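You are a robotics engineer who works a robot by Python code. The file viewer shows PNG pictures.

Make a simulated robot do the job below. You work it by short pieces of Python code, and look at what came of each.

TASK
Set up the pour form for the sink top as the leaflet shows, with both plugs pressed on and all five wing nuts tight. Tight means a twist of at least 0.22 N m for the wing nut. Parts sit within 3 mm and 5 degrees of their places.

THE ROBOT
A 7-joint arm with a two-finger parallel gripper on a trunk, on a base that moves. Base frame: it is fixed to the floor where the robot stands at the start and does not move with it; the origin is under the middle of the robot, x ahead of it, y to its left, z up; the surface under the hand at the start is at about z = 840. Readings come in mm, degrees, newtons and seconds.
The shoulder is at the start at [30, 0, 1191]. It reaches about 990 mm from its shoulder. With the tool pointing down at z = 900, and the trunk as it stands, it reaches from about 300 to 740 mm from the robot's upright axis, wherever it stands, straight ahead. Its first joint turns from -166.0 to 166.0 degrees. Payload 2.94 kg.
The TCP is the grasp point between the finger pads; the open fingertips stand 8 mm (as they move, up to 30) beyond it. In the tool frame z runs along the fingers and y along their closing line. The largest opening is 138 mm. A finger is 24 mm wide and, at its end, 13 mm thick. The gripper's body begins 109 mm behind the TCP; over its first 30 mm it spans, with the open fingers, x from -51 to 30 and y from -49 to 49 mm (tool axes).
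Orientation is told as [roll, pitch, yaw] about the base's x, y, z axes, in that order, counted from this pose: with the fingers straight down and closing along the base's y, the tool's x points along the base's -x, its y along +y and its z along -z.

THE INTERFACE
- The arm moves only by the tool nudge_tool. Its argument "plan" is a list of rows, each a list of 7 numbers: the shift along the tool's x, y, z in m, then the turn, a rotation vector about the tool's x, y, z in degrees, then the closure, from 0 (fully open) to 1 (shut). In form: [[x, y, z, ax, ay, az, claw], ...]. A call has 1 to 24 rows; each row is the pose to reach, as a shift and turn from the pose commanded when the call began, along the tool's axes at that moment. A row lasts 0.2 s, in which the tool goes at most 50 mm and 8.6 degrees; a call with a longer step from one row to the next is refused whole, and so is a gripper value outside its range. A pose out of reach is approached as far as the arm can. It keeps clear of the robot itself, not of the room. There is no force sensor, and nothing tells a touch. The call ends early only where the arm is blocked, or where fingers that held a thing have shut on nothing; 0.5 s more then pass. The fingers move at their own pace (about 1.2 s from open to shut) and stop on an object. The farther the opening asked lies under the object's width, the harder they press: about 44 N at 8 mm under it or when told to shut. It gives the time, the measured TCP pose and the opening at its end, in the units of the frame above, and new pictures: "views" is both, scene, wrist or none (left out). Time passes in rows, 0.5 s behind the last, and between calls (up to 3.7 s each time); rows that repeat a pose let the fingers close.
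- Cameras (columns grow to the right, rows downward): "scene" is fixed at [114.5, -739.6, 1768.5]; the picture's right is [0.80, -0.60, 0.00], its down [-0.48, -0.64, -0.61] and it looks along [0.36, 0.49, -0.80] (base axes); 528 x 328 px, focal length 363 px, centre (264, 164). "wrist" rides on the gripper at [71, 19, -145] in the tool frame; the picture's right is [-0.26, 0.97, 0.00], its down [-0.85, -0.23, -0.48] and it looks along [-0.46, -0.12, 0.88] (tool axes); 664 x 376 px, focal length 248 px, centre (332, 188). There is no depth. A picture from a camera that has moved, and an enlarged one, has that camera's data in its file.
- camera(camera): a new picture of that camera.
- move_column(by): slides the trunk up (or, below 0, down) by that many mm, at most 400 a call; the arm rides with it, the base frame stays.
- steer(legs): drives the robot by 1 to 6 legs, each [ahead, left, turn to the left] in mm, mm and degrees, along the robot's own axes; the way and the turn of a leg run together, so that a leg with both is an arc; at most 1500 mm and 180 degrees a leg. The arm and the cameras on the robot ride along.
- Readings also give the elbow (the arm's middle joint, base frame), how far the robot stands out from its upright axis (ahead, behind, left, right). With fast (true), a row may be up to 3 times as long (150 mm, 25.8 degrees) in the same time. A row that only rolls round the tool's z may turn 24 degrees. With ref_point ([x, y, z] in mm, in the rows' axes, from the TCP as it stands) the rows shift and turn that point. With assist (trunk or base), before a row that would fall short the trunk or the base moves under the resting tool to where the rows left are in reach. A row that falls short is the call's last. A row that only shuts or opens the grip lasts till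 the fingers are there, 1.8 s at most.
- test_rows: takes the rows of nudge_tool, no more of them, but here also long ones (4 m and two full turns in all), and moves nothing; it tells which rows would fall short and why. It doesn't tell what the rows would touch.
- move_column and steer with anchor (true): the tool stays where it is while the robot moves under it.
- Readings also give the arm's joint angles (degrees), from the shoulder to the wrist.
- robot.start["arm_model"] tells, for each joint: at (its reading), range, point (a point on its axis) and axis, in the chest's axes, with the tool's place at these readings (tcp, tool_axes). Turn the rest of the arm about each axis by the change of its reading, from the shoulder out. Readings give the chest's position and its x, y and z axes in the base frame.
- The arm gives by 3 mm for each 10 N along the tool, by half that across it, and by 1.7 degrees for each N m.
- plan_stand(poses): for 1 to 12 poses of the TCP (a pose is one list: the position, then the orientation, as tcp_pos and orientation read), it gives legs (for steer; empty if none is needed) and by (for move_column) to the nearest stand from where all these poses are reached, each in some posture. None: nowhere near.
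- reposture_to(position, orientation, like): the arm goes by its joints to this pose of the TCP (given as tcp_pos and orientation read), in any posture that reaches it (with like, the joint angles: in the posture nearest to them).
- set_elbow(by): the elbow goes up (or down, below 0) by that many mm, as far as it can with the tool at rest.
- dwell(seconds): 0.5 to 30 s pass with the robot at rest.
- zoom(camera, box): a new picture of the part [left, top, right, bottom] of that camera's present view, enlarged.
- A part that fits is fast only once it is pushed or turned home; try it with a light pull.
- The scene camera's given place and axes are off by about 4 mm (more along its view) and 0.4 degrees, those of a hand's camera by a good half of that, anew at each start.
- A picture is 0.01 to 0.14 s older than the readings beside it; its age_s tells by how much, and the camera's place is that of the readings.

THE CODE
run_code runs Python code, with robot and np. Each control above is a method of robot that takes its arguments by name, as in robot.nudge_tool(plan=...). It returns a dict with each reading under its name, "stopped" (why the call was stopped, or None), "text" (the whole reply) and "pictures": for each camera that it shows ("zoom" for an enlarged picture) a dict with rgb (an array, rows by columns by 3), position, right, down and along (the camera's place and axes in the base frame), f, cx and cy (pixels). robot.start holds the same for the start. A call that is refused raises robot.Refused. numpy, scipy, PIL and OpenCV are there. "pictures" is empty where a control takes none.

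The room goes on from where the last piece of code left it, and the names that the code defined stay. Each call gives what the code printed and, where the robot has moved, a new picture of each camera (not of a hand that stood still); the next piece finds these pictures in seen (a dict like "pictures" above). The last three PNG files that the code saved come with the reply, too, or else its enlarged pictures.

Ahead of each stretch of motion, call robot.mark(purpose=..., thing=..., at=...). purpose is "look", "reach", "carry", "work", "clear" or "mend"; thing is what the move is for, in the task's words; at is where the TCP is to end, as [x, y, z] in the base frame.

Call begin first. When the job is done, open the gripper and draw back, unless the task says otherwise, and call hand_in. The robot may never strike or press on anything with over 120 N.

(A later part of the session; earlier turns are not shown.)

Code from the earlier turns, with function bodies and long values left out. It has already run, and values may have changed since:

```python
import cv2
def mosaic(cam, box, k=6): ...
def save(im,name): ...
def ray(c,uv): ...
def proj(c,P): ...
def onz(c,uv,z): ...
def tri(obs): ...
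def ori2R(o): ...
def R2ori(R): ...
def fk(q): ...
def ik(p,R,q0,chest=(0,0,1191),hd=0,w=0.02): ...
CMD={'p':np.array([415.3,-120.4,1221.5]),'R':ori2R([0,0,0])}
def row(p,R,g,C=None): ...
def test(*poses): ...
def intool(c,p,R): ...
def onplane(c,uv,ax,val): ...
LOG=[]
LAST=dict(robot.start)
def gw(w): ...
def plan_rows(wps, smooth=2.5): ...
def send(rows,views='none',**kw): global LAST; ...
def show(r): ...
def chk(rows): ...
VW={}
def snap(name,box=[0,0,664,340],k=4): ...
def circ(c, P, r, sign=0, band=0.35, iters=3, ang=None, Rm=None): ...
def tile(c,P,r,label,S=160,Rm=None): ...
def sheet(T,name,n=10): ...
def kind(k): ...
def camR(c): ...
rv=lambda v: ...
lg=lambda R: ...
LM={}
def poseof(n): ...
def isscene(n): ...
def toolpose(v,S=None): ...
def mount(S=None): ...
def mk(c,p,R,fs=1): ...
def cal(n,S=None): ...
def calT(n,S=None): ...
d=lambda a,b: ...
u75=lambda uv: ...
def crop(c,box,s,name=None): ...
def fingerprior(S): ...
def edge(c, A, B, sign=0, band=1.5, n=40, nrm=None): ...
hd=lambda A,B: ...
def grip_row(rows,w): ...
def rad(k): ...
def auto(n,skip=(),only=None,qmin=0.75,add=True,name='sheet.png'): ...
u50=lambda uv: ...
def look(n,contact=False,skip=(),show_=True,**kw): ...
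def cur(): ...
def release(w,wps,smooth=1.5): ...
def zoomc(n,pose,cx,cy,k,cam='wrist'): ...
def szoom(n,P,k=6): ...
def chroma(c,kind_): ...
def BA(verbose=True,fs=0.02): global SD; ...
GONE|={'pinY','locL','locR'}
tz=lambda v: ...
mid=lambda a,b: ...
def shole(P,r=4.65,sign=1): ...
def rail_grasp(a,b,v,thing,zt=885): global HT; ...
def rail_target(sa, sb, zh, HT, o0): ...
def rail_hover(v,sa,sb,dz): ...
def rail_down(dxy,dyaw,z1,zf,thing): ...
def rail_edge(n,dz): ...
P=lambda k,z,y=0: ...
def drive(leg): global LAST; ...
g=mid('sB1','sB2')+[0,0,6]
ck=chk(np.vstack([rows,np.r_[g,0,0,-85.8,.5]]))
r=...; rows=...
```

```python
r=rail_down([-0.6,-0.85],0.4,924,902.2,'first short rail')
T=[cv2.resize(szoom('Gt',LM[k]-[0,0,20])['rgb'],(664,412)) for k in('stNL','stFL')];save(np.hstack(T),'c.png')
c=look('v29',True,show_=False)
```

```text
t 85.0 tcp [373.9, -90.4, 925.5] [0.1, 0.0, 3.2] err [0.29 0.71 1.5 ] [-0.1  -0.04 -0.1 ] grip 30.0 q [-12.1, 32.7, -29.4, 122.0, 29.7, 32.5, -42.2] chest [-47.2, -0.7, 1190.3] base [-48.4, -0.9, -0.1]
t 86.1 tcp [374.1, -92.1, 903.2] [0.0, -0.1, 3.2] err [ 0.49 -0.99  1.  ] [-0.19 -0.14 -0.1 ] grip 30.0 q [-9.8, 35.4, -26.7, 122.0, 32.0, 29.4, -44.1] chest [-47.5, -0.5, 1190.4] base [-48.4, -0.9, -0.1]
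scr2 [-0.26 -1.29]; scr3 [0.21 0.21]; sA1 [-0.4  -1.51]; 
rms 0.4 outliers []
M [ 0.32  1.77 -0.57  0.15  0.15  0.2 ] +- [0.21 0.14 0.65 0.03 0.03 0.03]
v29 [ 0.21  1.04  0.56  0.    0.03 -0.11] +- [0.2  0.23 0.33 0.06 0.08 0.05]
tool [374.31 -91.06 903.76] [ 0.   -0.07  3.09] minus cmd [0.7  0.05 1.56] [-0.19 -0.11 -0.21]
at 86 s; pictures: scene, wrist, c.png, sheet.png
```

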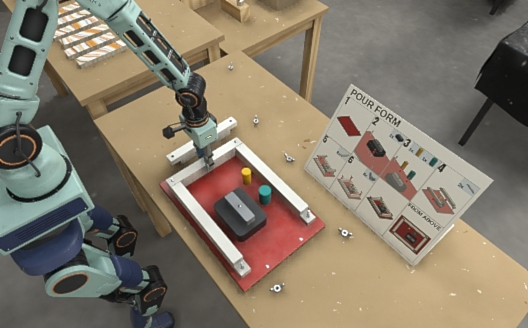

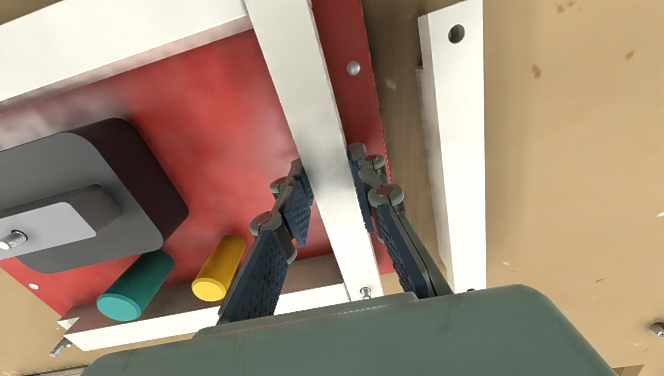

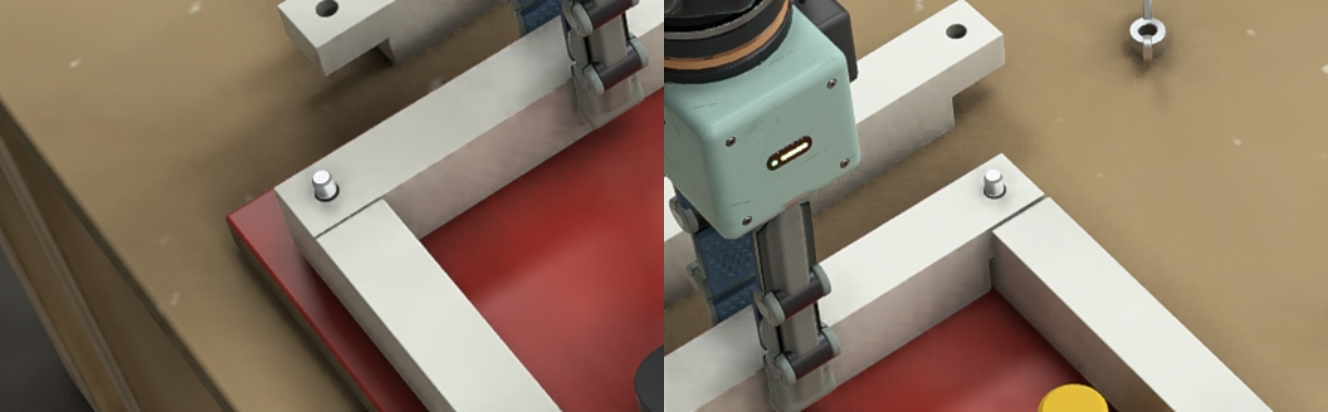

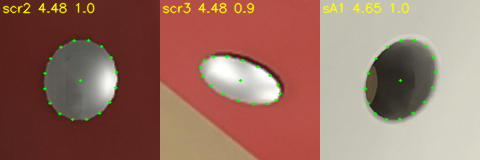

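```python
robot.mark(purpose='clear',thing='first short rail',at=list(CMD['p']+[0,0,42]))
r=send(release(56,[dict(dp=[0,0,42],v=35)]))
g=mid('sA1','sA2')+[0,0,6]
rows=plan_rows([dict(p=g+[-10,-22,62],o=[0.2,0,4.7],v=35),dict(p=g+[0,0,42],v=28)],smooth=2)
robot.mark(purpose='reach',thing='second short rail',at=list(g))
r=send(rows)
c=look('v30',show_=False)
mv=0
for k in('sA1','sA2'):
    Q,r_,q,_=shole(LM[k]);print(k,Q-LM[k],r_,q)
```

```text
t 87.7 tcp [375.1, -91.0, 945.7] [0.0, -0.1, 3.2] err [1.49 0.11 1.5 ] [-0.19 -0.14 -0.1 ] grip 56.6 q [-13.4, 30.0, -31.1, 121.8, 26.9, 34.8, -40.0] chest [-47.4, -0.6, 1190.3] base [-48.4, -0.9, -0.1]
t 89.3 tcp [421.0, 9.3, 925.8] [-0.1, 0.0, 4.3] err [ 0.31  1.28 -0.75] [-0.3  -0.02 -0.4 ] grip 56.6 q [-25.3, 36.2, -29.2, 114.9, 29.1, 36.2, -27.5] chest [-47.3, -0.6, 1190.3] base [-48.4, -0.9, -0.1]
scr1 [ 0.58 -0.29]; scr2 [ 0.71 -0.28]; sA2 [ 0.48 -0.34]; 
rms 0.41 outliers []
M [ 0.34  1.79 -0.55  0.15  0.15  0.2 ] +- [0.21 0.14 0.64 0.03 0.03 0.03]
v30 [-0.54  0.33  0.21  0.01  0.04 -0.01] +- [0.25 0.2  0.24 0.08 0.07 0.06]
tool [420.46   9.63 926.01] [-0.09  0.04  4.29] minus cmd [-0.23  1.61 -0.54] [-0.29  0.01 -0.41]
sA1 [-0.01  0.05  0.  ] 4.645501779907134 1.0
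sA2 [ 0.02 -0.01  0.  ] 4.580883944073867 1.0
at 89 s; pictures: scene, wrist, sheet.png
```

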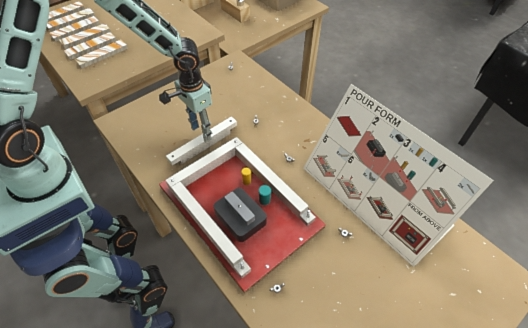

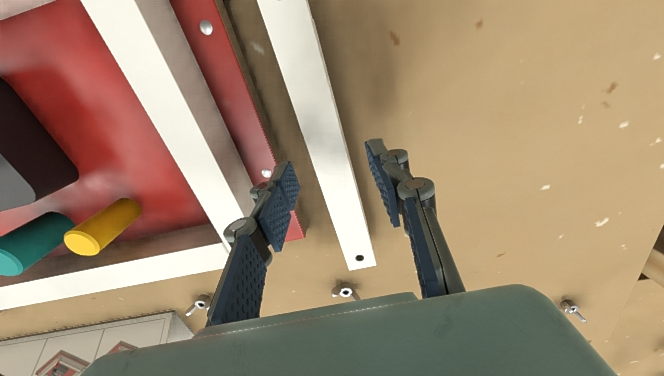

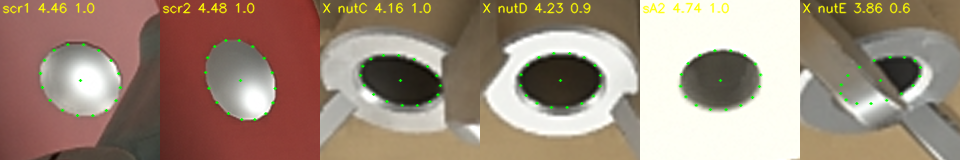

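```python
if rail_grasp('sA1','sA2','v31','second short rail',zt=888):
    f=rail_edge('v31',0);print(circ(calT('v31'),HT[1],4.7,1))
    tp,to=rail_target('stNR','stFR',942,HT,[0.2,0,3.14]);print(tp,to)
    rows=plan_rows([dict(dp=[0,0,75],v=30),dict(p=[415,-50,1002]),dict(p=[tp[0],tp[1]+10,1000],o=to),dict(p=tp,v=20)],smooth=2.2)
    print(chk(rows))
    robot.mark(purpose='carry',thing='second short rail',at=list(tp-[0,0,44]))
    r=send(rows)
    out=rail_hover('v32','stNR','stFR',0);print(circ(calT('v32'),HT[1],4.7,1))
```

```text
t 91.5 tcp [421.4, 7.3, 888.9] [0.1, 0.1, 4.9] err [0.56 0.26 0.9 ] [-0.11  0.09  0.2 ] grip 29.9 q [-21.8, 40.7, -25.3, 114.4, 31.9, 31.8, -30.5] chest [-47.3, -0.6, 1190.3] base [-48.4, -0.9, -0.1]
scr1 [-0.05 -0.29]; scr2 [-0.36 -0.63]; 
rms 0.41 outliers []
M [ 0.32  1.79 -0.55  0.15  0.15  0.2 ] +- [0.2  0.14 0.64 0.03 0.03 0.03]
v31 [ 0.27  0.16 -0.55 -0.03 -0.03 -0.05] +- [0.24 0.28 0.4  0.08 0.08 0.08]
tool [421.67   7.46 888.35] [0.07 0.08 4.85] minus cmd [0.83 0.42 0.35] [-0.13  0.07  0.15]
sA1 moved [ 0.03 -0.63  0.  ] 4.65 1.0
sA2 moved [-0.03 -0.58  0.  ] 4.61 1.0
holes in tool [array([115.9 ,   0.42,   9.98]), array([-113.98,   -0.42,    9.62])]
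edge [-14.72 -14.86 -15.   -15.08] 1.0 1.0 -> hole y [np.float64(0.08), np.float64(-0.37)]
(array([-113.91,   -0.28,    9.62]), np.float64(4.7744490114843705), 1.0)
[ 392.87 -420.02  951.8 ] [0.2  0.09 3.32]
(17, 'every row is in reach')
t 95.3 tcp [393.5, -420.0, 950.5] [0.2, 0.2, 3.2] err [ 0.63  0.02 -1.3 ] [-0.01  0.11 -0.12] grip 29.9 q [25.9, 52.0, -32.2, 79.6, 29.9, 57.2, -67.5] chest [-47.1, -0.8, 1190.1] base [-48.4, -0.9, -0.1]
stC [ 0.31 -0.89]; nutA [ 0.78 -0.15]; nutB [-0.57  0.58]; 
rms 0.41 outliers []
M [ 0.35  1.8  -0.53  0.15  0.15  0.2 ] +- [0.2  0.14 0.63 0.03 0.03 0.03]
v32 [-0.6   0.4   0.75 -0.03 -0.04 -0.07] +- [0.25 0.27 0.27 0.07 0.07 0.05]
tool [ 392.9  -419.6   951.25] [0.17 0.16 3.13] minus cmd [ 0.03  0.42 -0.55] [-0.04  0.07 -0.2 ]
stNR pred-stud [ 0.03  0.81 34.79] scene-stud [-0.07  0.65 34.79] 4.7 1.0
stFR pred-stud [-0.04 -0.01 34.45] scene-stud [-0.15 -0.05 34.45] 4.66 1.0
v31 edge [ 85.96 -14.7 ] [ 20.96 -14.85] 1.0 [-49.04 -14.98] [-109.04  -15.08] 1.0
v32 edge [ 85.96 -14.72] [ 20.96 -14.85] 0.95 [-49.04 -14.96] [-109.04  -15.05] 1.0
(array([-113.76,   -0.24,    9.62]), np.float64(4.753193443600408), 1.0)
at 95 s; pictures: scene, wrist, sheet.png, v.png, holes.png
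```

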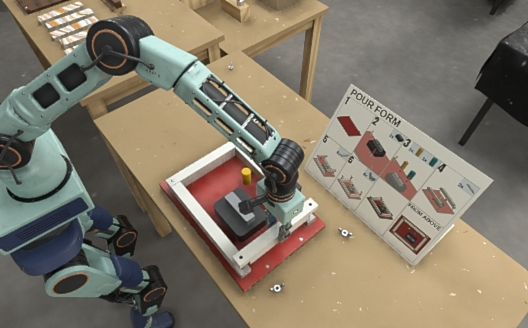

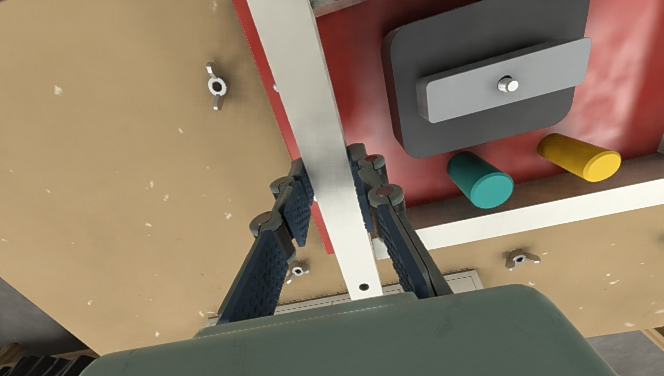

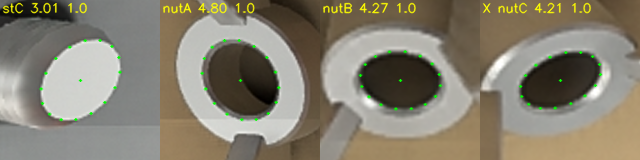

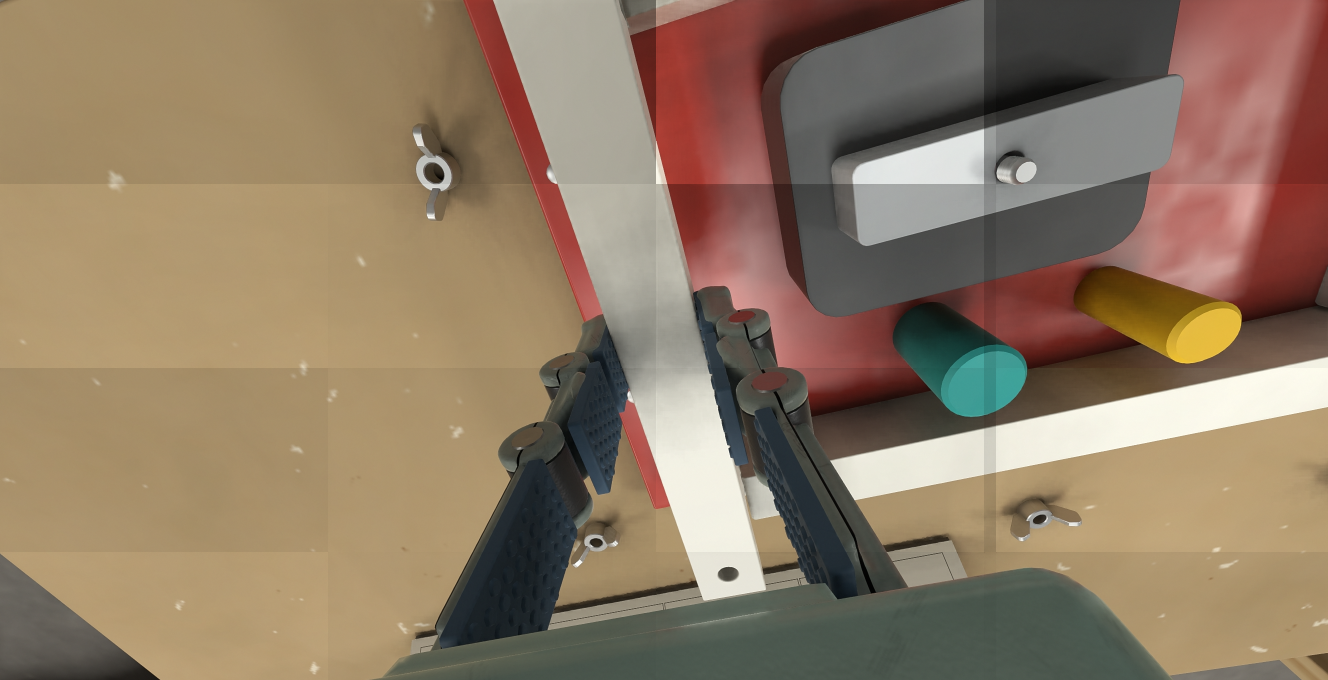

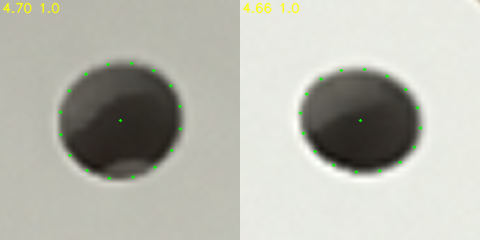

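```python
def wzoom(n,pose,P,k=6):
    b=dict(cal(pose));b.update(f=248.1,cx=332.,cy=188.);u=proj(b,P)+.5
    u=np.clip(u,[332/k,188/k],[664-332/k,376-188/k]);return zoomc(n,pose,u[0],u[1],k)
nA=wzoom('v32a','v32',LM['nutA'],6);nC=wzoom('v32c','v32',LM['nutC'],6)
r=rail_down([0.1,-0.3],0.18,928.5,906.5,'second short rail')
T=[cv2.resize(szoom('Gt',LM[k]-[0,0,20])['rgb'],(664,412)) for k in('stNR','stFR')]
c=look('v33',True,show_=False)
nC2=wzoom('v33c','v33',LM['nutC'],6);nA2=wzoom('v33a','v33',LM['nutA'],5)
save(np.vstack([np.hstack(T),np.hstack([nA['rgb'],nC['rgb']]),np.hstack([nA2['rgb'],nC2['rgb']])]),'c.png')
```

```text
t 96.6 tcp [391.8, -419.9, 928.1] [0.0, 0.2, 3.1] err [-1.17  0.42 -0.4 ] [-0.21  0.1  -0.4 ] grip 29.9 q [26.5, 53.9, -31.0, 79.9, 30.5, 54.8, -68.1] chest [-47.1, -0.8, 1190.2] base [-48.4, -0.9, -0.1]
t 97.6 tcp [392.2, -420.0, 907.1] [0.1, 0.2, 3.2] err [-0.77  0.32  0.6 ] [-0.11  0.11 -0.3 ] grip 29.9 q [27.2, 55.9, -30.0, 79.7, 31.2, 53.0, -68.3] chest [-47.3, -0.7, 1190.2] base [-48.4, -0.9, -0.1]
stC [-0.95 -0.3 ]; scr3 [-0.99  0.49]; scr4 [-0.62  0.16]; nutA [-0.45  0.12]; 
rms 0.41 outliers []
M [ 0.32  1.79 -0.63  0.15  0.15  0.21] +- [0.2  0.14 0.63 0.03 0.03 0.03]
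v33 [ 0.57 -0.1   0.36  0.02 -0.04 -0.08] +- [0.23 0.25 0.23 0.08 0.07 0.05]
tool [ 392.77 -420.1   907.46] [0.12 0.16 3.12] minus cmd [-0.21  0.21  0.96] [-0.08  0.07 -0.39]
at 98 s; pictures: scene, wrist, sheet.png, c.png
```

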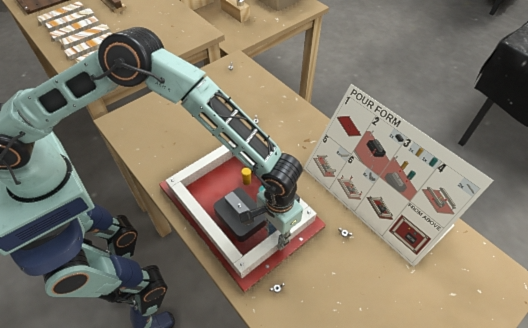

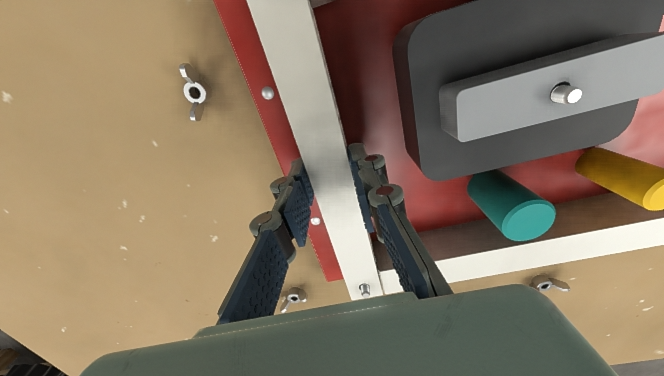

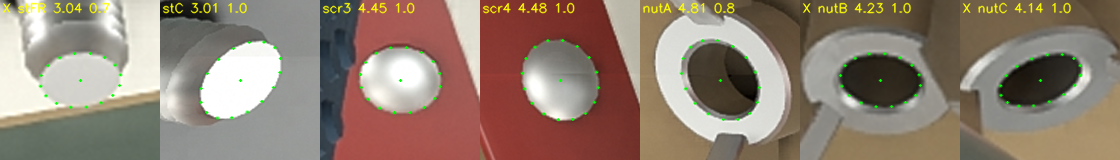

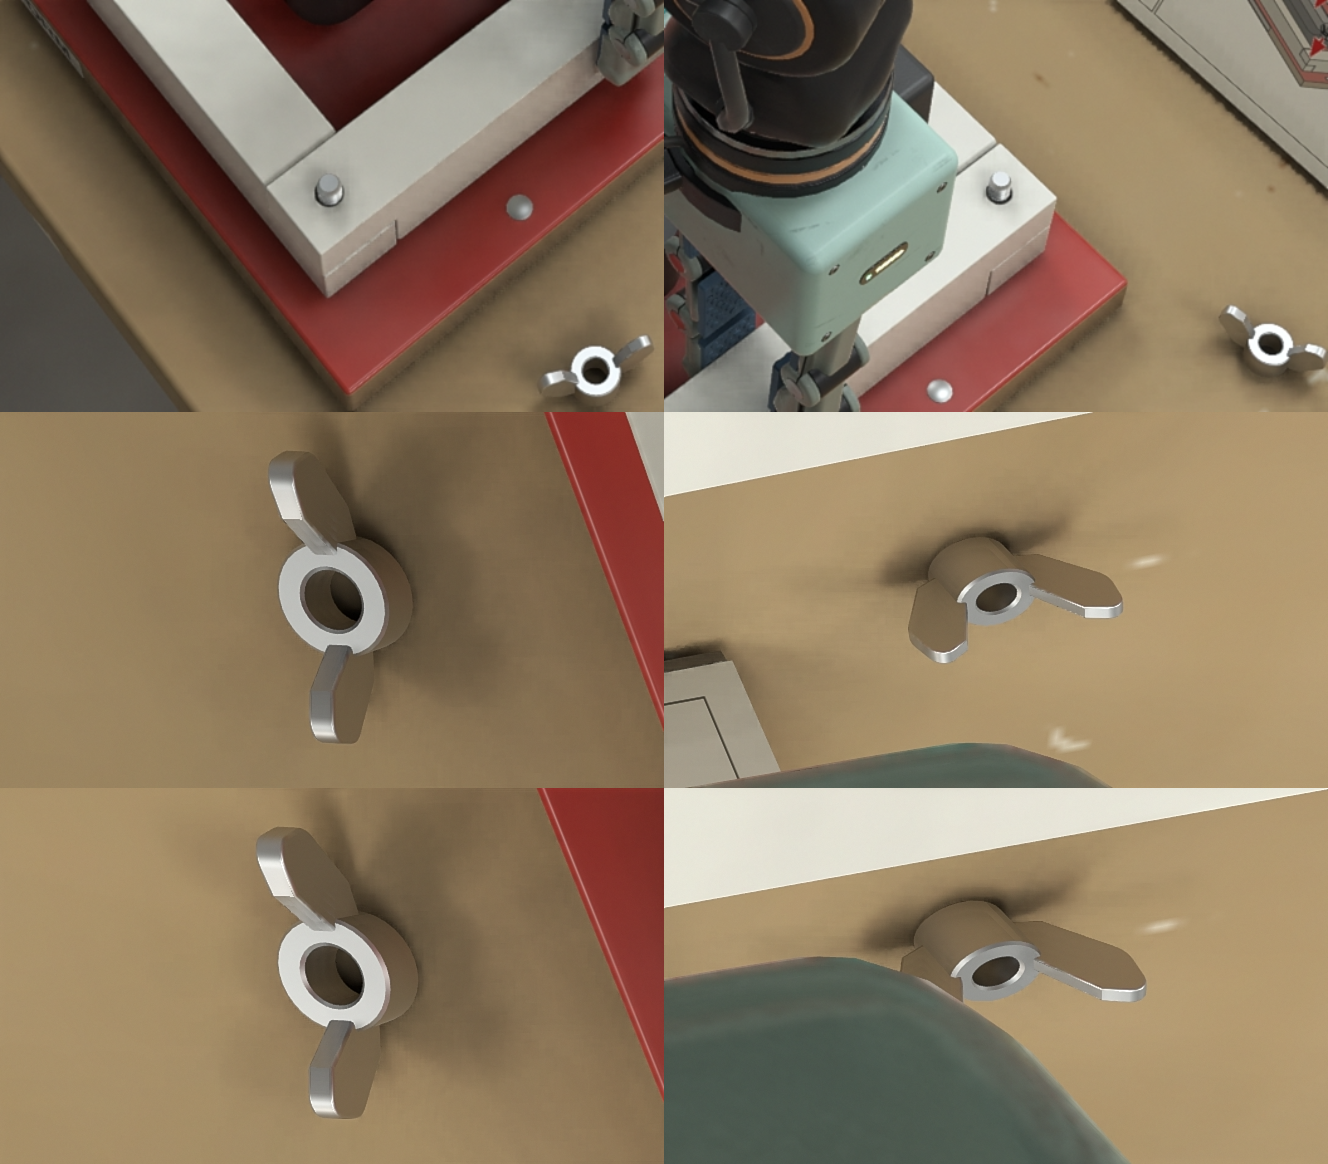

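```python
def ortho(c,P,ex,ey,half=28,s=8):
    g=np.arange(-half,half,1/s);X,Y=np.meshgrid(g,-g);uv=proj(c,P+X[...,None]*np.array(ex)+Y[...,None]*np.array(ey)).astype(np.float32)
    im=cv2.remap(c['rgb'],uv[...,0],uv[...,1],cv2.INTER_CUBIC)
    for a in range(-20,21,10):
        for b in range(-20,21,10):cv2.circle(im,(int((a+half)*s),int((b+half)*s)),1,(0,255,0),-1)
    return im
T=[ortho(cal(n),LM[k]+[0,0,12],[1,0,0],[0,1,0],s=6) for k,n in(('nutA','v32a'),('nutB','S2'),('nutC','v25'),('nutD','W2'),('nutE','v1'),('nutA','S2'),('nutB','W1'),('nutC','v32c'),('nutD','v3'),('nutE','G1'))]
sheet(T,'n1.png',5)
a=np.radians(-80);T=[ortho(cal('v32c'),LM['nutC']-[1.5,0,0],[np.cos(a),np.sin(a),0],[0,0,1],s=12)]
for k,n in(('stNL','v2'),('stC','v11')):
    c=cal(n);v=LM[k]-c['position'];v[2]=0;v/=np.linalg.norm(v);T.append(ortho(c,LM[k]-[0,0,6]-4*v,[v[1],-v[0],0],[0,0,1],half=14,s=24))
sheet(T,'n2.png')
print(circ(cal('v32a'),LM['nutA'],8.2,-1,band=.15))
print(LAST['text'])
```

```text
(array([ 322.37, -512.88,  849.64]), np.float64(8.014163448347025), 0.8472222222222222)
t: 97.6
tcp_pos: [392.2, -420.0, 907.1]
orientation: [0.1, 0.2, 3.2]
grip_width: 29.9
joint angles: [27.2, 55.9, -30.0, 79.7, 31.2, 53.0, -68.3]
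elbow: [251.9, -158.3, 1367.6]
joints allow a turn about the tool's z of: [260.0, -150.0]
trunk travel left (down, up): [-410.0, 43.0]
robot x, y, heading: [-48.4, -0.9, -0.1]
stands out: [493.0, 283.0, 283.0, 472.0]
chest position: [-47.3, -0.7, 1190.2]
chest axes: [[1.0, 0.0, 0.0], [0.0, 1.0, 0.0001], [0.0, -0.0001, 1.0]]
at 98 s; pictures: n1.png
```

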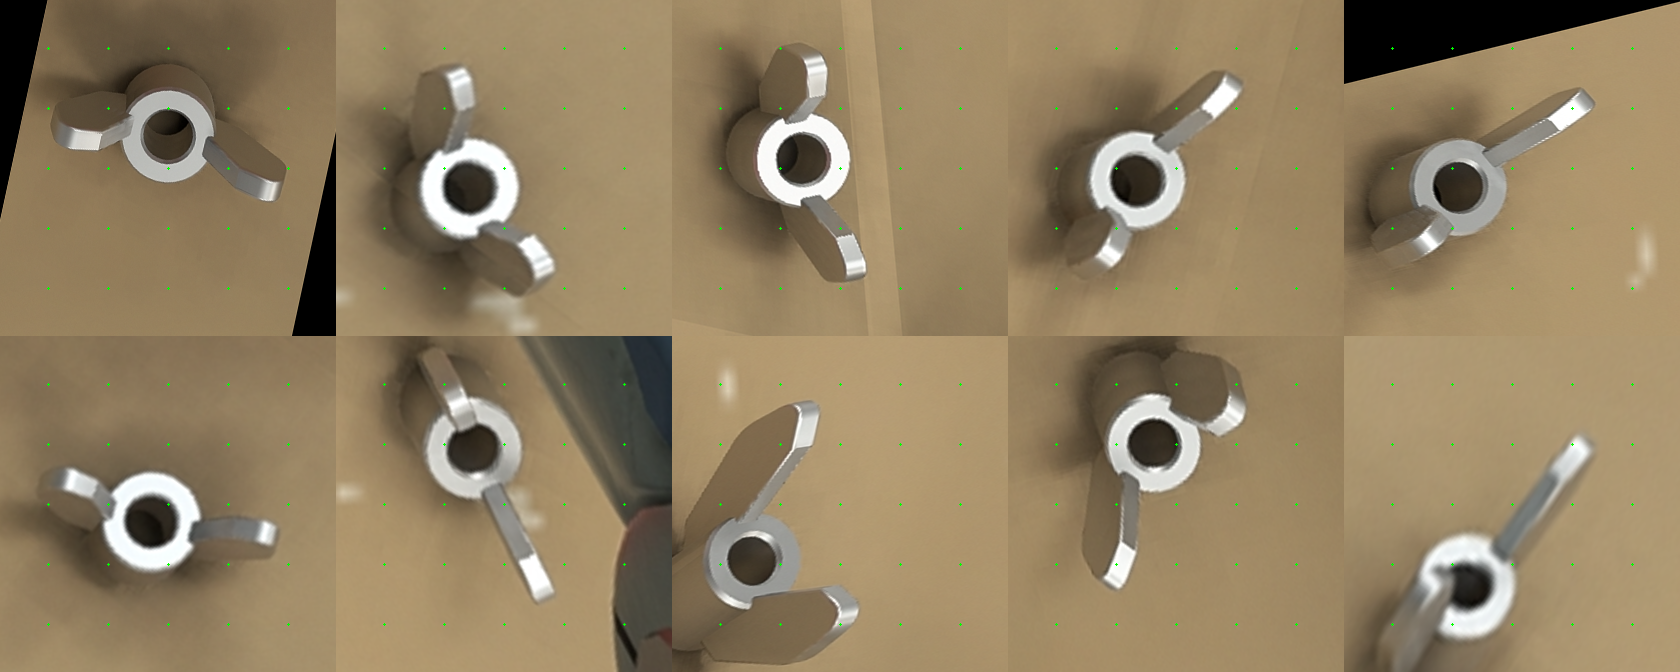

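View /workdir/runs/start0/n2.png

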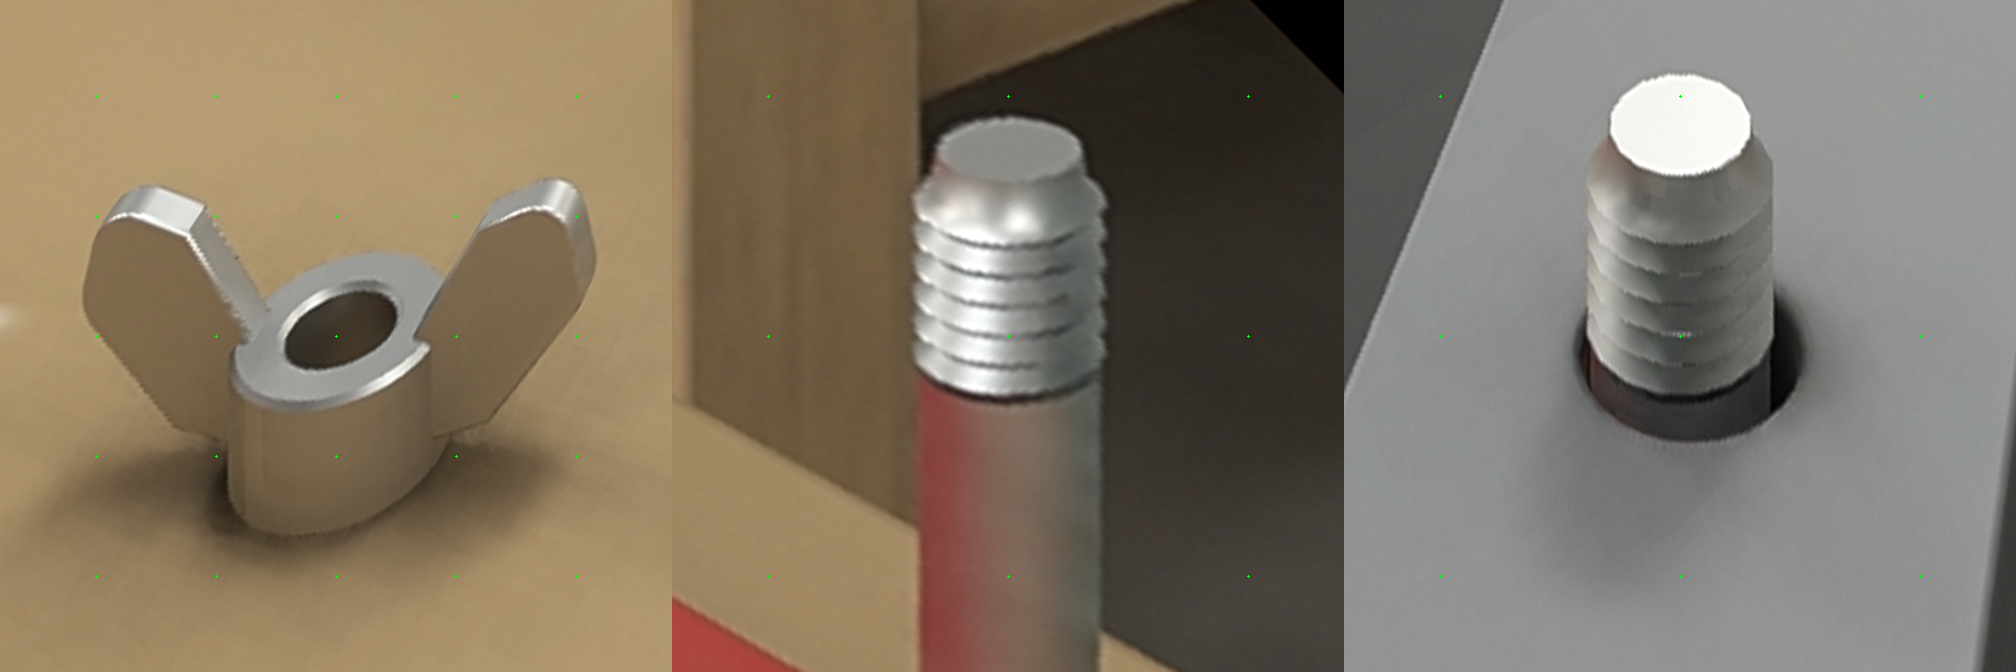

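```python
NH={'nutA':-15.6,'nutB':-67,'nutC':-81.7,'nutD':51,'nutE':44}
robot.mark(purpose='clear',thing='second short rail',at=list(CMD['p']+[0,0,42]))
r=send(release(46,[dict(dp=[0,0,42],v=35)]))
g=np.r_[LM['nutA'][:2],871]
rows=plan_rows([dict(p=g+[6,4,72],o=[0.1,-0.1,-15.6],g=gw(40),v=35),dict(p=g+[0,0,30],v=24)],smooth=2)
print(chk(rows))
robot.mark(purpose='reach',thing='first wing nut',at=list(g))
r=send(rows)
c=look('v34',show_=False)
c=wzoom('v34z','v34',LM['nutA'],6);P,r_,q=circ(c,LM['nutA'],8.0,-1,band=.12);print(P,r_,q,circ(c,LM['nutA'],4.8,1,band=.1));save(c,'c.png')
```

```text
t 99.3 tcp [392.4, -420.6, 948.8] [0.1, 0.1, 3.6] err [-0.57 -0.28  0.3 ] [-0.1   0.01  0.1 ] grip 46.5 q [25.9, 52.2, -32.4, 79.5, 30.3, 57.2, -68.3] chest [-47.0, -0.1, 1190.1] base [-48.4, -0.9, -0.1]
(7, 'every row is in reach')
t 101.2 tcp [321.5, -512.8, 901.4] [0.3, -0.1, -15.8] err [-0.8   0.07  0.4 ] [ 0.19 -0.05 -0.2 ] grip 39.6 q [38.3, 61.0, -33.0, 71.4, 34.8, 57.4, -60.5] chest [-47.1, -0.1, 1190.2] base [-48.4, -0.9, -0.1]
stNR [-0.68  0.16]; scr3 [-0.63 -0.05]; nutA [-0.74  0.06]; 
rms 0.41 outliers []
M [ 0.31  1.8  -0.68  0.15  0.15  0.22] +- [0.2  0.14 0.62 0.02 0.03 0.03]
v34 [ 0.67 -0.01 -0.31  0.   -0.04  0.02] +- [0.24 0.25 0.32 0.08 0.07 0.07]
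tool [ 322.17 -512.81  901.09] [  0.31  -0.14 -15.78] minus cmd [-0.13  0.06  0.09] [ 0.19 -0.1  -0.18]
[ 322.16 -512.77  849.7 ] 8.025657094980279 0.9027777777777778 (array([ 322.17, -512.77,  849.7 ]), np.float64(4.8432375798506), 1.0)
at 101 s; pictures: scene, wrist, sheet.png, c.png
```

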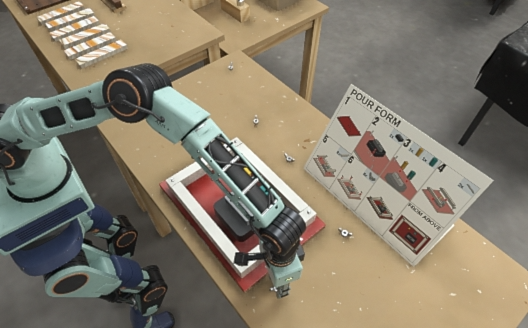

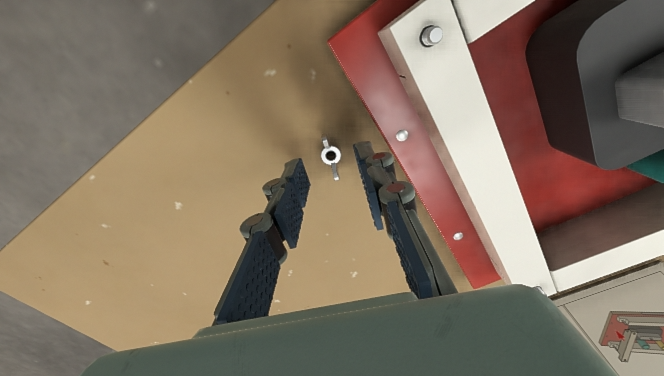

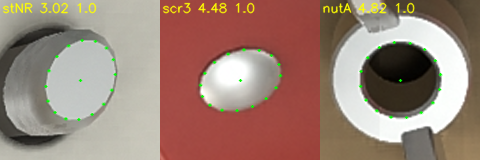

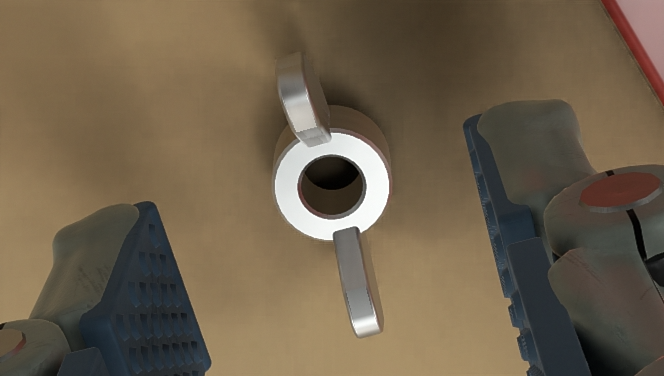

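```python
g=np.r_[322.2,-512.85,870.8]
robot.mark(purpose='reach',thing='first wing nut',at=list(g))
r=send(grip_row(plan_rows([dict(p=g,g=gw(34),v=12)],smooth=2),5));GONE.add('nutA')
c=look('v35',True,show_=False)
def nutin(v,zt=None,zw=None,name='c.png'):
    c=zoomc(v+'z',v,331,169,6);ct=calT(v+'z');p,R=toolpose(v)
    if zt is None:zt=p[2]-zw
    best=None
    for d in[(0,0),(1,0),(-1,0),(2,0),(-2,0)]:
        P,r_,q=circ(ct,[*d,zt],8.02,-1,band=.1);sc=q-abs(r_-8.02)*2
        if best is None or sc>best[0]:best=(sc,P,r_,q)
    _,P,r_,q=best;P2,r2,q2=circ(ct,P,4.83,1,band=.08);print('nut in tool',P,round(r_,3),round(q,2),P2,round(r2,3),round(q2,2),'world',p+R@P)
    save(np.hstack([c['rgb'],cv2.resize(ortho(ct,P,[0,1,0],[1,0,0],half=24,s=8),(376,376))]),name);return (P*q**4+P2*q2**4)/(q**4+q2**4)
NT=nutin('v35',zw=LM['nutA'][2])
for y in(60,80,90,100,110,120,130,140):
    print(y,test(([277.3,-426.3,945],[0,0,40]),([277.3,-426.3,945],[0,0,y])),ik([277.3,-426.3,945],ori2R([0,0,y]),np.array(LAST['joint angles'])-[0,0,0,0,0,0,y+15],chest=LAST['chest position'])[0])
```

```text
t 103.1 tcp [320.5, -512.6, 870.8] [0.2, 0.0, -15.7] err [-1.7   0.25 -0.  ] [ 0.12  0.07 -0.1 ] grip 16.7 q [38.2, 64.2, -33.1, 71.2, 37.2, 55.2, -61.9] chest [-48.0, 0.0, 1190.5] base [-48.4, -0.9, -0.1]
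stNR [-0.5  -0.39]; scr3 [-1.57 -0.45]; 
rms 0.41 outliers []
M [ 0.3   1.8  -0.75  0.15  0.15  0.22] +- [0.19 0.14 0.62 0.02 0.03 0.03]
v35 [ 0.4   0.27  0.36  0.02 -0.12 -0.01] +- [0.24 0.26 0.37 0.08 0.07 0.07]
tool [ 320.9  -512.33  871.16] [  0.25  -0.11 -15.71] minus cmd [-1.3   0.52  0.36] [ 0.14 -0.05 -0.11]
nut in tool [-1.48 -0.08 21.41] 8.041 0.74 [-1.46 -0.05 21.41] 4.854 1.0 world [ 322.37 -512.72  849.75]
60 every row is in reach [  29.04   45.02  -36.51   97.58   33.92   48.95 -140.49]
80 every row is in reach [  29.04   45.02  -36.51   97.58   33.93   48.95 -160.49]
90 every row is in reach [  29.04   45.02  -36.51   97.58   33.93   48.95 -170.49]
100 every row is in reach [  37.71   41.55  -23.97   97.58   22.15   45.63 -172.  ]
110 every row is in reach [  48.19   39.49   -9.58   97.58    8.81   43.68 -172.  ]
120 every row is in reach [  58.78   39.2     4.69   97.58   -4.31   43.4  -172.  ]
130 every row is in reach [  69.31   40.62   19.01   97.59  -17.53   44.75 -172.  ]
140 every row is in reach [  79.62   44.06   33.64   97.59  -31.21   48.03 -172.  ]
at 103 s; pictures: scene, wrist, sheet.png, c.png
```

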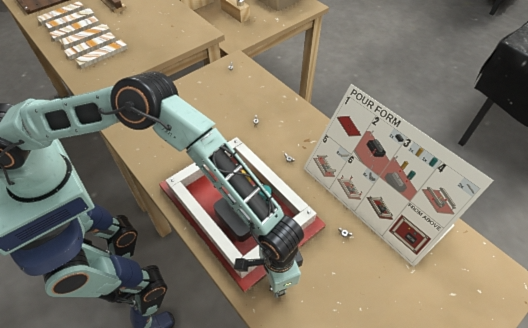

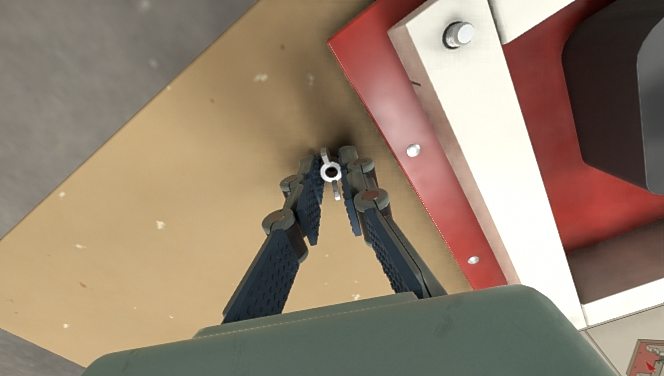

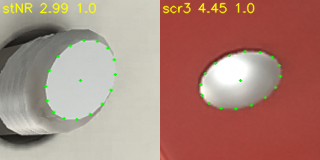

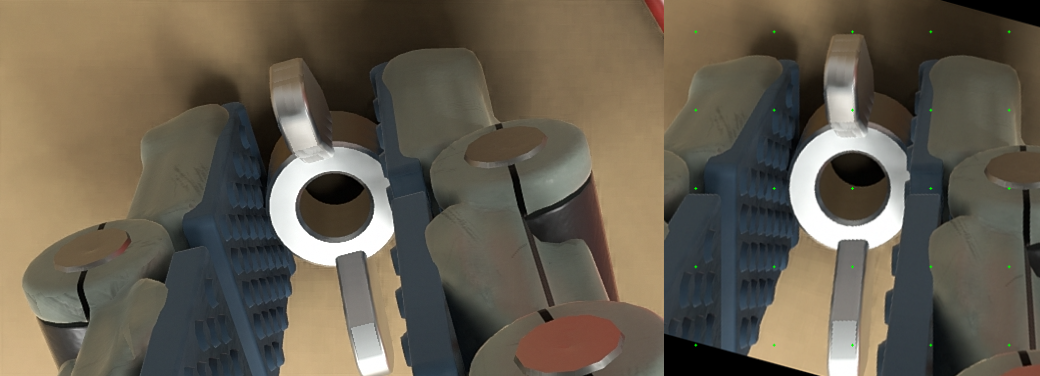

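```python
o=[0,0,88];tp=LM['stNR']+[0,0,5+11]-ori2R(o)@NT;print(tp)
rows=plan_rows([dict(dp=[0,-2,30],v=24),dict(p=[312,-500,958],o=[0,0,20]),dict(p=tp+[0,0,12],o=[0,0,80]),dict(p=tp,o=o,v=10)],smooth=2)
print(chk(rows))
robot.mark(purpose='carry',thing='first wing nut',at=list(tp-[0,0,8]))
r=send(rows)
c=look('v36',True,skip=['stNR'])
NT=nutin('v36',zt=NT[2]);p,R=toolpose('v36');print('stud - nut foot',LM['stNR']-(p+R@(NT+[0,0,11])))
```

```text
[ 276.81 -427.69  944.41]
(17, 'every row is in reach')
t 106.9 tcp [275.0, -427.9, 944.4] [0.2, 0.0, 87.7] err [-1.81 -0.21 -0.01] [ 0.01  0.2  -0.3 ] grip 16.7 q [45.0, 40.1, -14.0, 97.2, 12.7, 44.3, -152.7] chest [-48.1, -0.1, 1190.2] base [-48.4, -0.9, -0.1]
stFR [-1.84 -1.39]; scr3 [-1.58 -1.17]; scr4 [-1.34 -1.02]; 
rms 0.42 outliers []
M [ 0.29  1.79 -0.8   0.15  0.15  0.23] +- [0.19 0.13 0.62 0.02 0.03 0.03]
v36 [ 0.74  0.92  0.38 -0.03 -0.07  0.03] +- [0.36 0.35 0.37 0.08 0.07 0.07]
tool [ 275.74 -426.98  944.78] [ 0.13  0.02 87.73] minus cmd [-1.07  0.71  0.37] [-0.02  0.13 -0.27]
nut in tool [-1.46 -0.12 21.41] 8.009 0.64 [-1.48 -0.09 21.41] 4.875 0.85 world [ 275.87 -425.53  923.36]
stud - nut foot [ 1.03 -0.73 -5.34]
at 107 s; pictures: scene, wrist, sheet.png, v.png, c.png
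```

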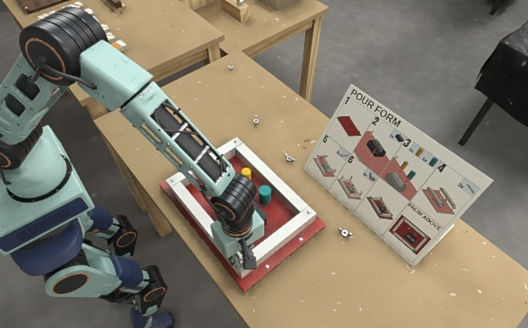

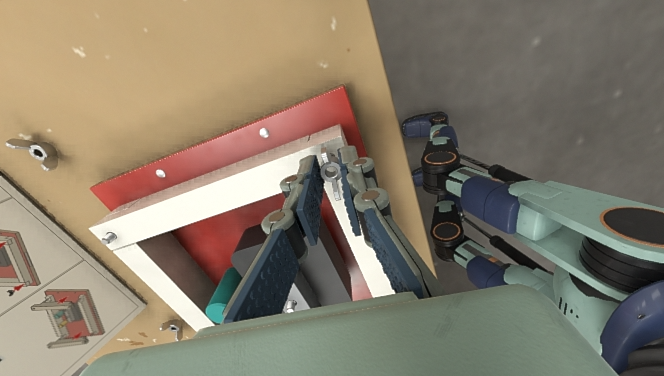

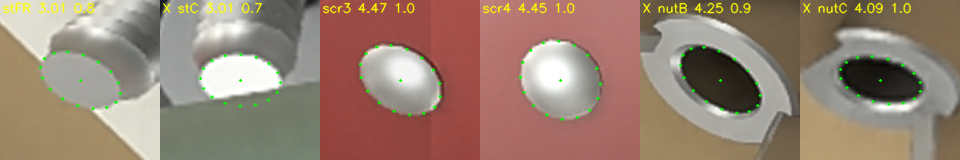

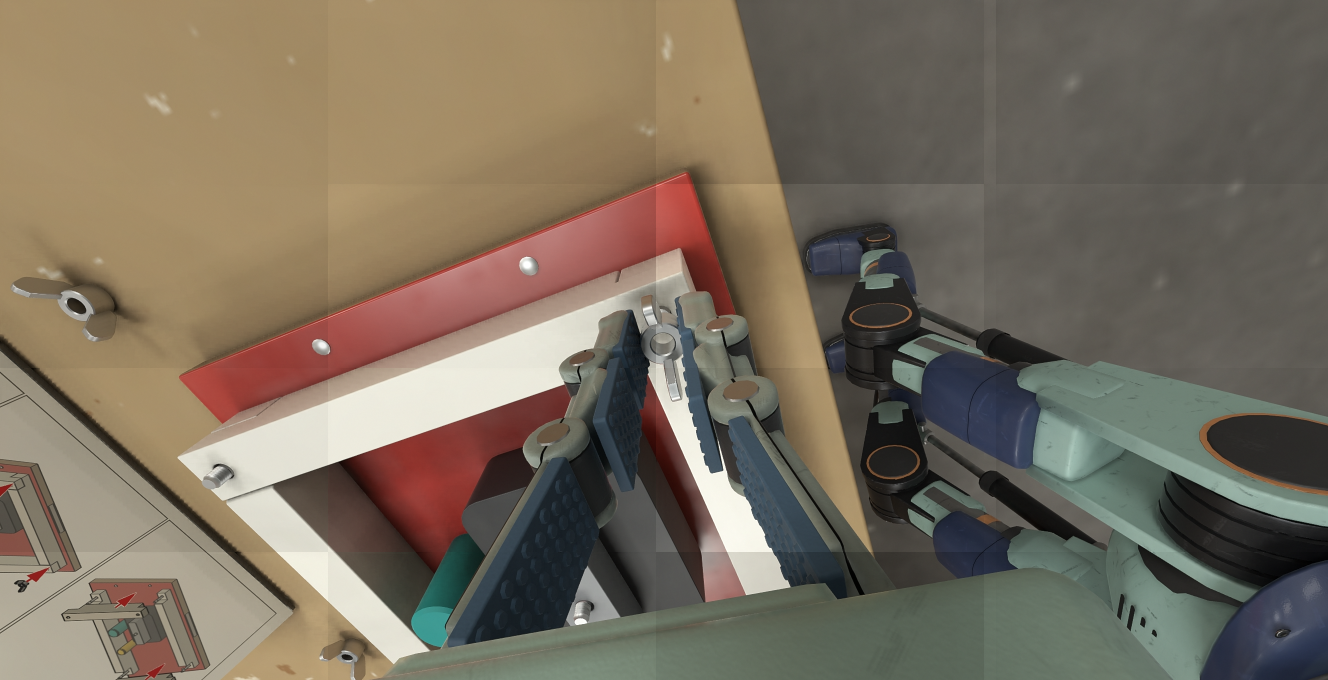

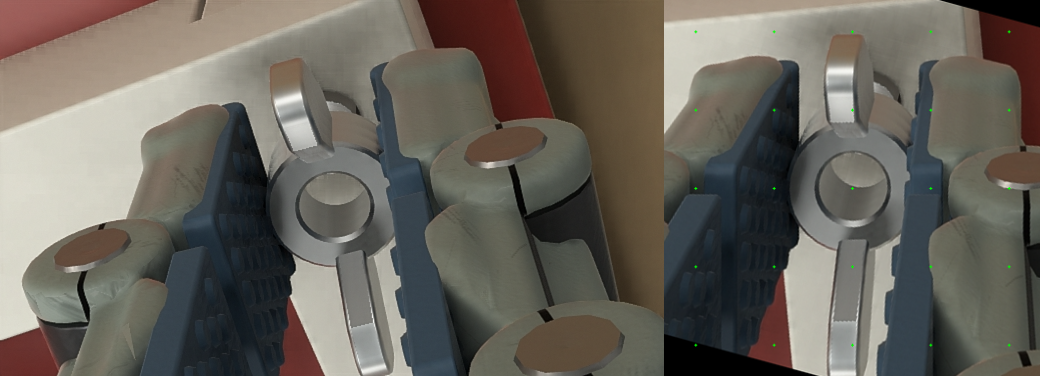

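```python
xy=CMD['p'][:2]+[1.0,-0.7];z0=CMD['p'][2]
robot.mark(purpose='carry',thing='first wing nut',at=[*xy,z0-10])
r=send(plan_rows([dict(p=[*xy,z0-3],v=4),dict(p=[*xy,z0-10.3],v=3.5)],smooth=1))
GONE.add('stNR')
c=look('v37',True,show_=False)
N2=nutin('v37',zt=NT[2]);p,R=toolpose('v37');print('stud - nut foot',LM['stNR']-(p+R@(N2+[0,0,11])))
```

```text
t 107.9 tcp [276.9, -428.5, 936.7] [0.2, -0.1, 87.7] err [-0.91 -0.11  2.59] [ 0.11  0.2  -0.3 ] grip 16.7 q [45.2, 41.2, -13.7, 97.0, 12.9, 43.5, -152.7] chest [-48.2, 0.2, 1190.2] base [-48.4, -0.9, -0.1]
stFR [ 0.95 -0.59]; scr3 [ 0.64 -0.71]; scr4 [ 0.32 -0.8 ]; nutB [ 0.67 -1.11]; 
rms 0.42 outliers []
M [ 0.27  1.79 -0.79  0.15  0.15  0.23] +- [0.19 0.13 0.62 0.02 0.03 0.03]
v37 [ 0.01  0.91 -0.63 -0.03  0.    0.01] +- [0.34 0.33 0.36 0.07 0.07 0.06]
tool [ 276.91 -427.59  936.07] [ 0.2  -0.07 87.71] minus cmd [-0.9   0.8   1.96] [ 0.08  0.2  -0.29]
nut in tool [-1.49 -0.06 21.41] 8.042 0.62 [-1.46 -0.08 21.41] 4.872 0.86 world [ 276.96 -426.07  914.66]
stud - nut foot [-0.09 -0.16  3.37]
at 108 s; pictures: scene, wrist, sheet.png, c.png
```

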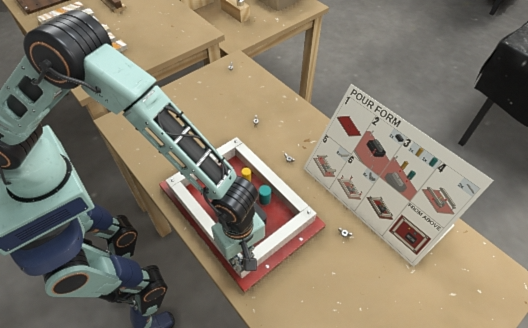

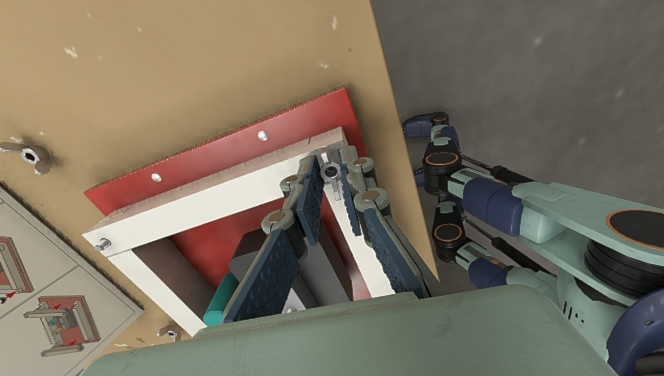

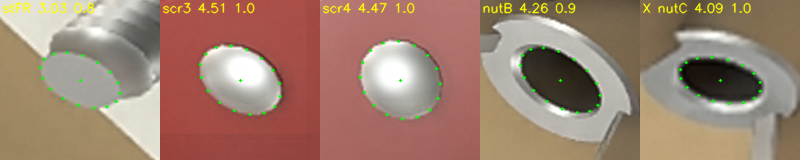

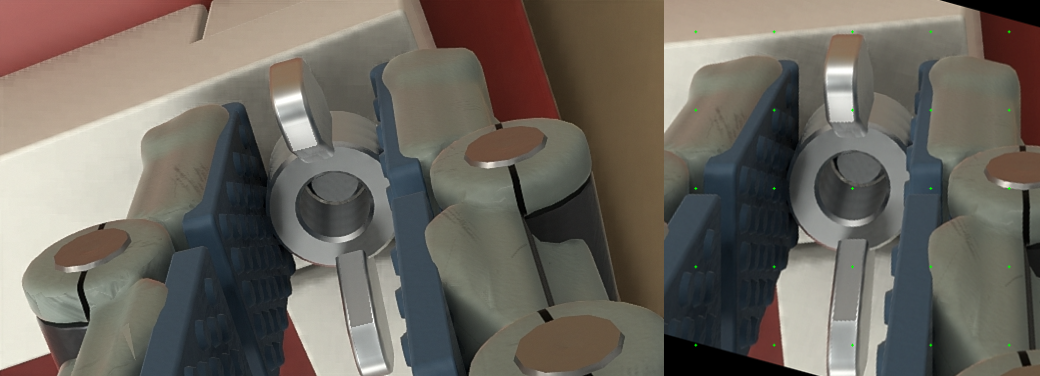

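```python
def roll_angles(A,step=23.9):
    a=abs(A)
    if a<=12:return np.array([A])
    n=int(np.ceil(a/step+1));w=np.ones(n);w[0]=w[-1]=.5;return np.sign(A)*np.cumsum(w)/w.sum()*a
def roll(A,ref=None,pre=None,post=None,step=23.9,angles=None,dry=False):
    # pure roll about the tool's z (positive = clockwise from above); pre/post: opening before/after
    global LAST
    g=CMD['g'];plan=[]
    if pre is not None:g=gw(pre);plan.append([0,0,0,0,0,0,g])
    plan+=[[0,0,0,0,0,float(a),g] for a in (roll_angles(A,step) if angles is None else angles)]
    if post is not None:g=gw(post);plan.append([0,0,0,0,0,float(A),g])
    kw={} if ref is None else dict(ref_point=[float(x) for x in ref])
    t=robot.test_rows(plan=plan)['text']
    if dry or not t.startswith('every'):print(t);return None
    r=robot.nudge_tool(plan=plan,views='none',**kw)
    R1=CMD['R']@rv([0,0,A])
    if ref is not None:CMD['p']=CMD['p']+CMD['R']@ref-R1@ref
    o=R2ori(R1);o[2]+=360*np.round((CMD['o'][2]-A-o[2])/360);CMD.update(R=R1,o=o,g=g)
    LAST=r;LOG.append((dict(CMD),{k:v for k,v in r.items() if k!='pictures'}));show(r)
    if r['stopped']:print('STOPPED',r['text'])
    return r
def depth(v,N):
    # how far the stud's tip lies under the nut's top, by parallax in the wrist picture
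    ct=calT(v+'z');best=None
    for d in np.arange(.5,8.6,1):
        P,r_,q=circ(ct,N+[0,0,d],3.0,0,band=.12);sc=q-abs(r_-3.0)*3
        if best is None or sc>best[0]:best=(sc,P,r_,q)
    _,P,r_,q=best;o,dd=ray(ct,proj(ct,P));t=((N-o)[:2]@dd[:2])/(dd[:2]@dd[:2]);Q=o+t*dd
    print('stud tip under nut top',(Q-N),round(r_,2),round(q,2));return Q[2]-N[2]
depth('v37',N2)
robot.mark(purpose='work',thing='first wing nut',at=list(CMD['p']))
try:
    r=roll(360,ref=N2*[1,1,0])
    if r:
        c=look('v38',True,show_=False)
        N2=nutin('v38',zt=NT[2]);p,R=toolpose('v38');print('stud - nut foot',LM['stNR']-(p+R@(N2+[0,0,11])),tz('v37')-tz('v38'));depth('v38',N2)
except robot.Refused as e:print('refused',e)
```

```text
stud tip under nut top [-0.02  0.06  0.84] 3.04 1.0
t 111.7 tcp [277.5, -427.7, 934.1] [0.1, 0.1, 87.8] err [-0.31  0.69 -0.01] [-0.1  0.1 -0.2] grip 16.7 q [9.6, 71.3, -74.8, 97.3, 72.5, 73.2, 170.4] chest [-48.1, 0.0, 1190.2] base [-48.4, -0.9, -0.1]
stFR [-0.75 -1.31]; scr3 [-0.25 -0.87]; scr4 [ 0.29 -0.56]; 
rms 0.43 outliers []
M [ 0.25  1.79 -0.8   0.15  0.15  0.22] +- [0.18 0.13 0.62 0.02 0.03 0.03]
v38 [-0.6   0.51  0.65 -0.   -0.06  0.06] +- [0.34 0.32 0.36 0.08 0.07 0.06]
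tool [ 276.9  -427.19  934.75] [ 0.04  0.1  87.86] minus cmd [-0.91  1.19  0.64] [-0.1   0.05 -0.14]
nut in tool [-1.48 -0.1  21.41] 8.033 0.65 [-1.45 -0.1  21.41] 4.869 0.85 world [ 277.04 -425.76  913.34]
stud - nut foot [-0.17 -0.49  4.68] 1.2891973223777313
stud tip under nut top [ 0.03 -0.1   2.65] 3.01 1.0
at 112 s; pictures: scene, wrist, sheet.png, c.png
```

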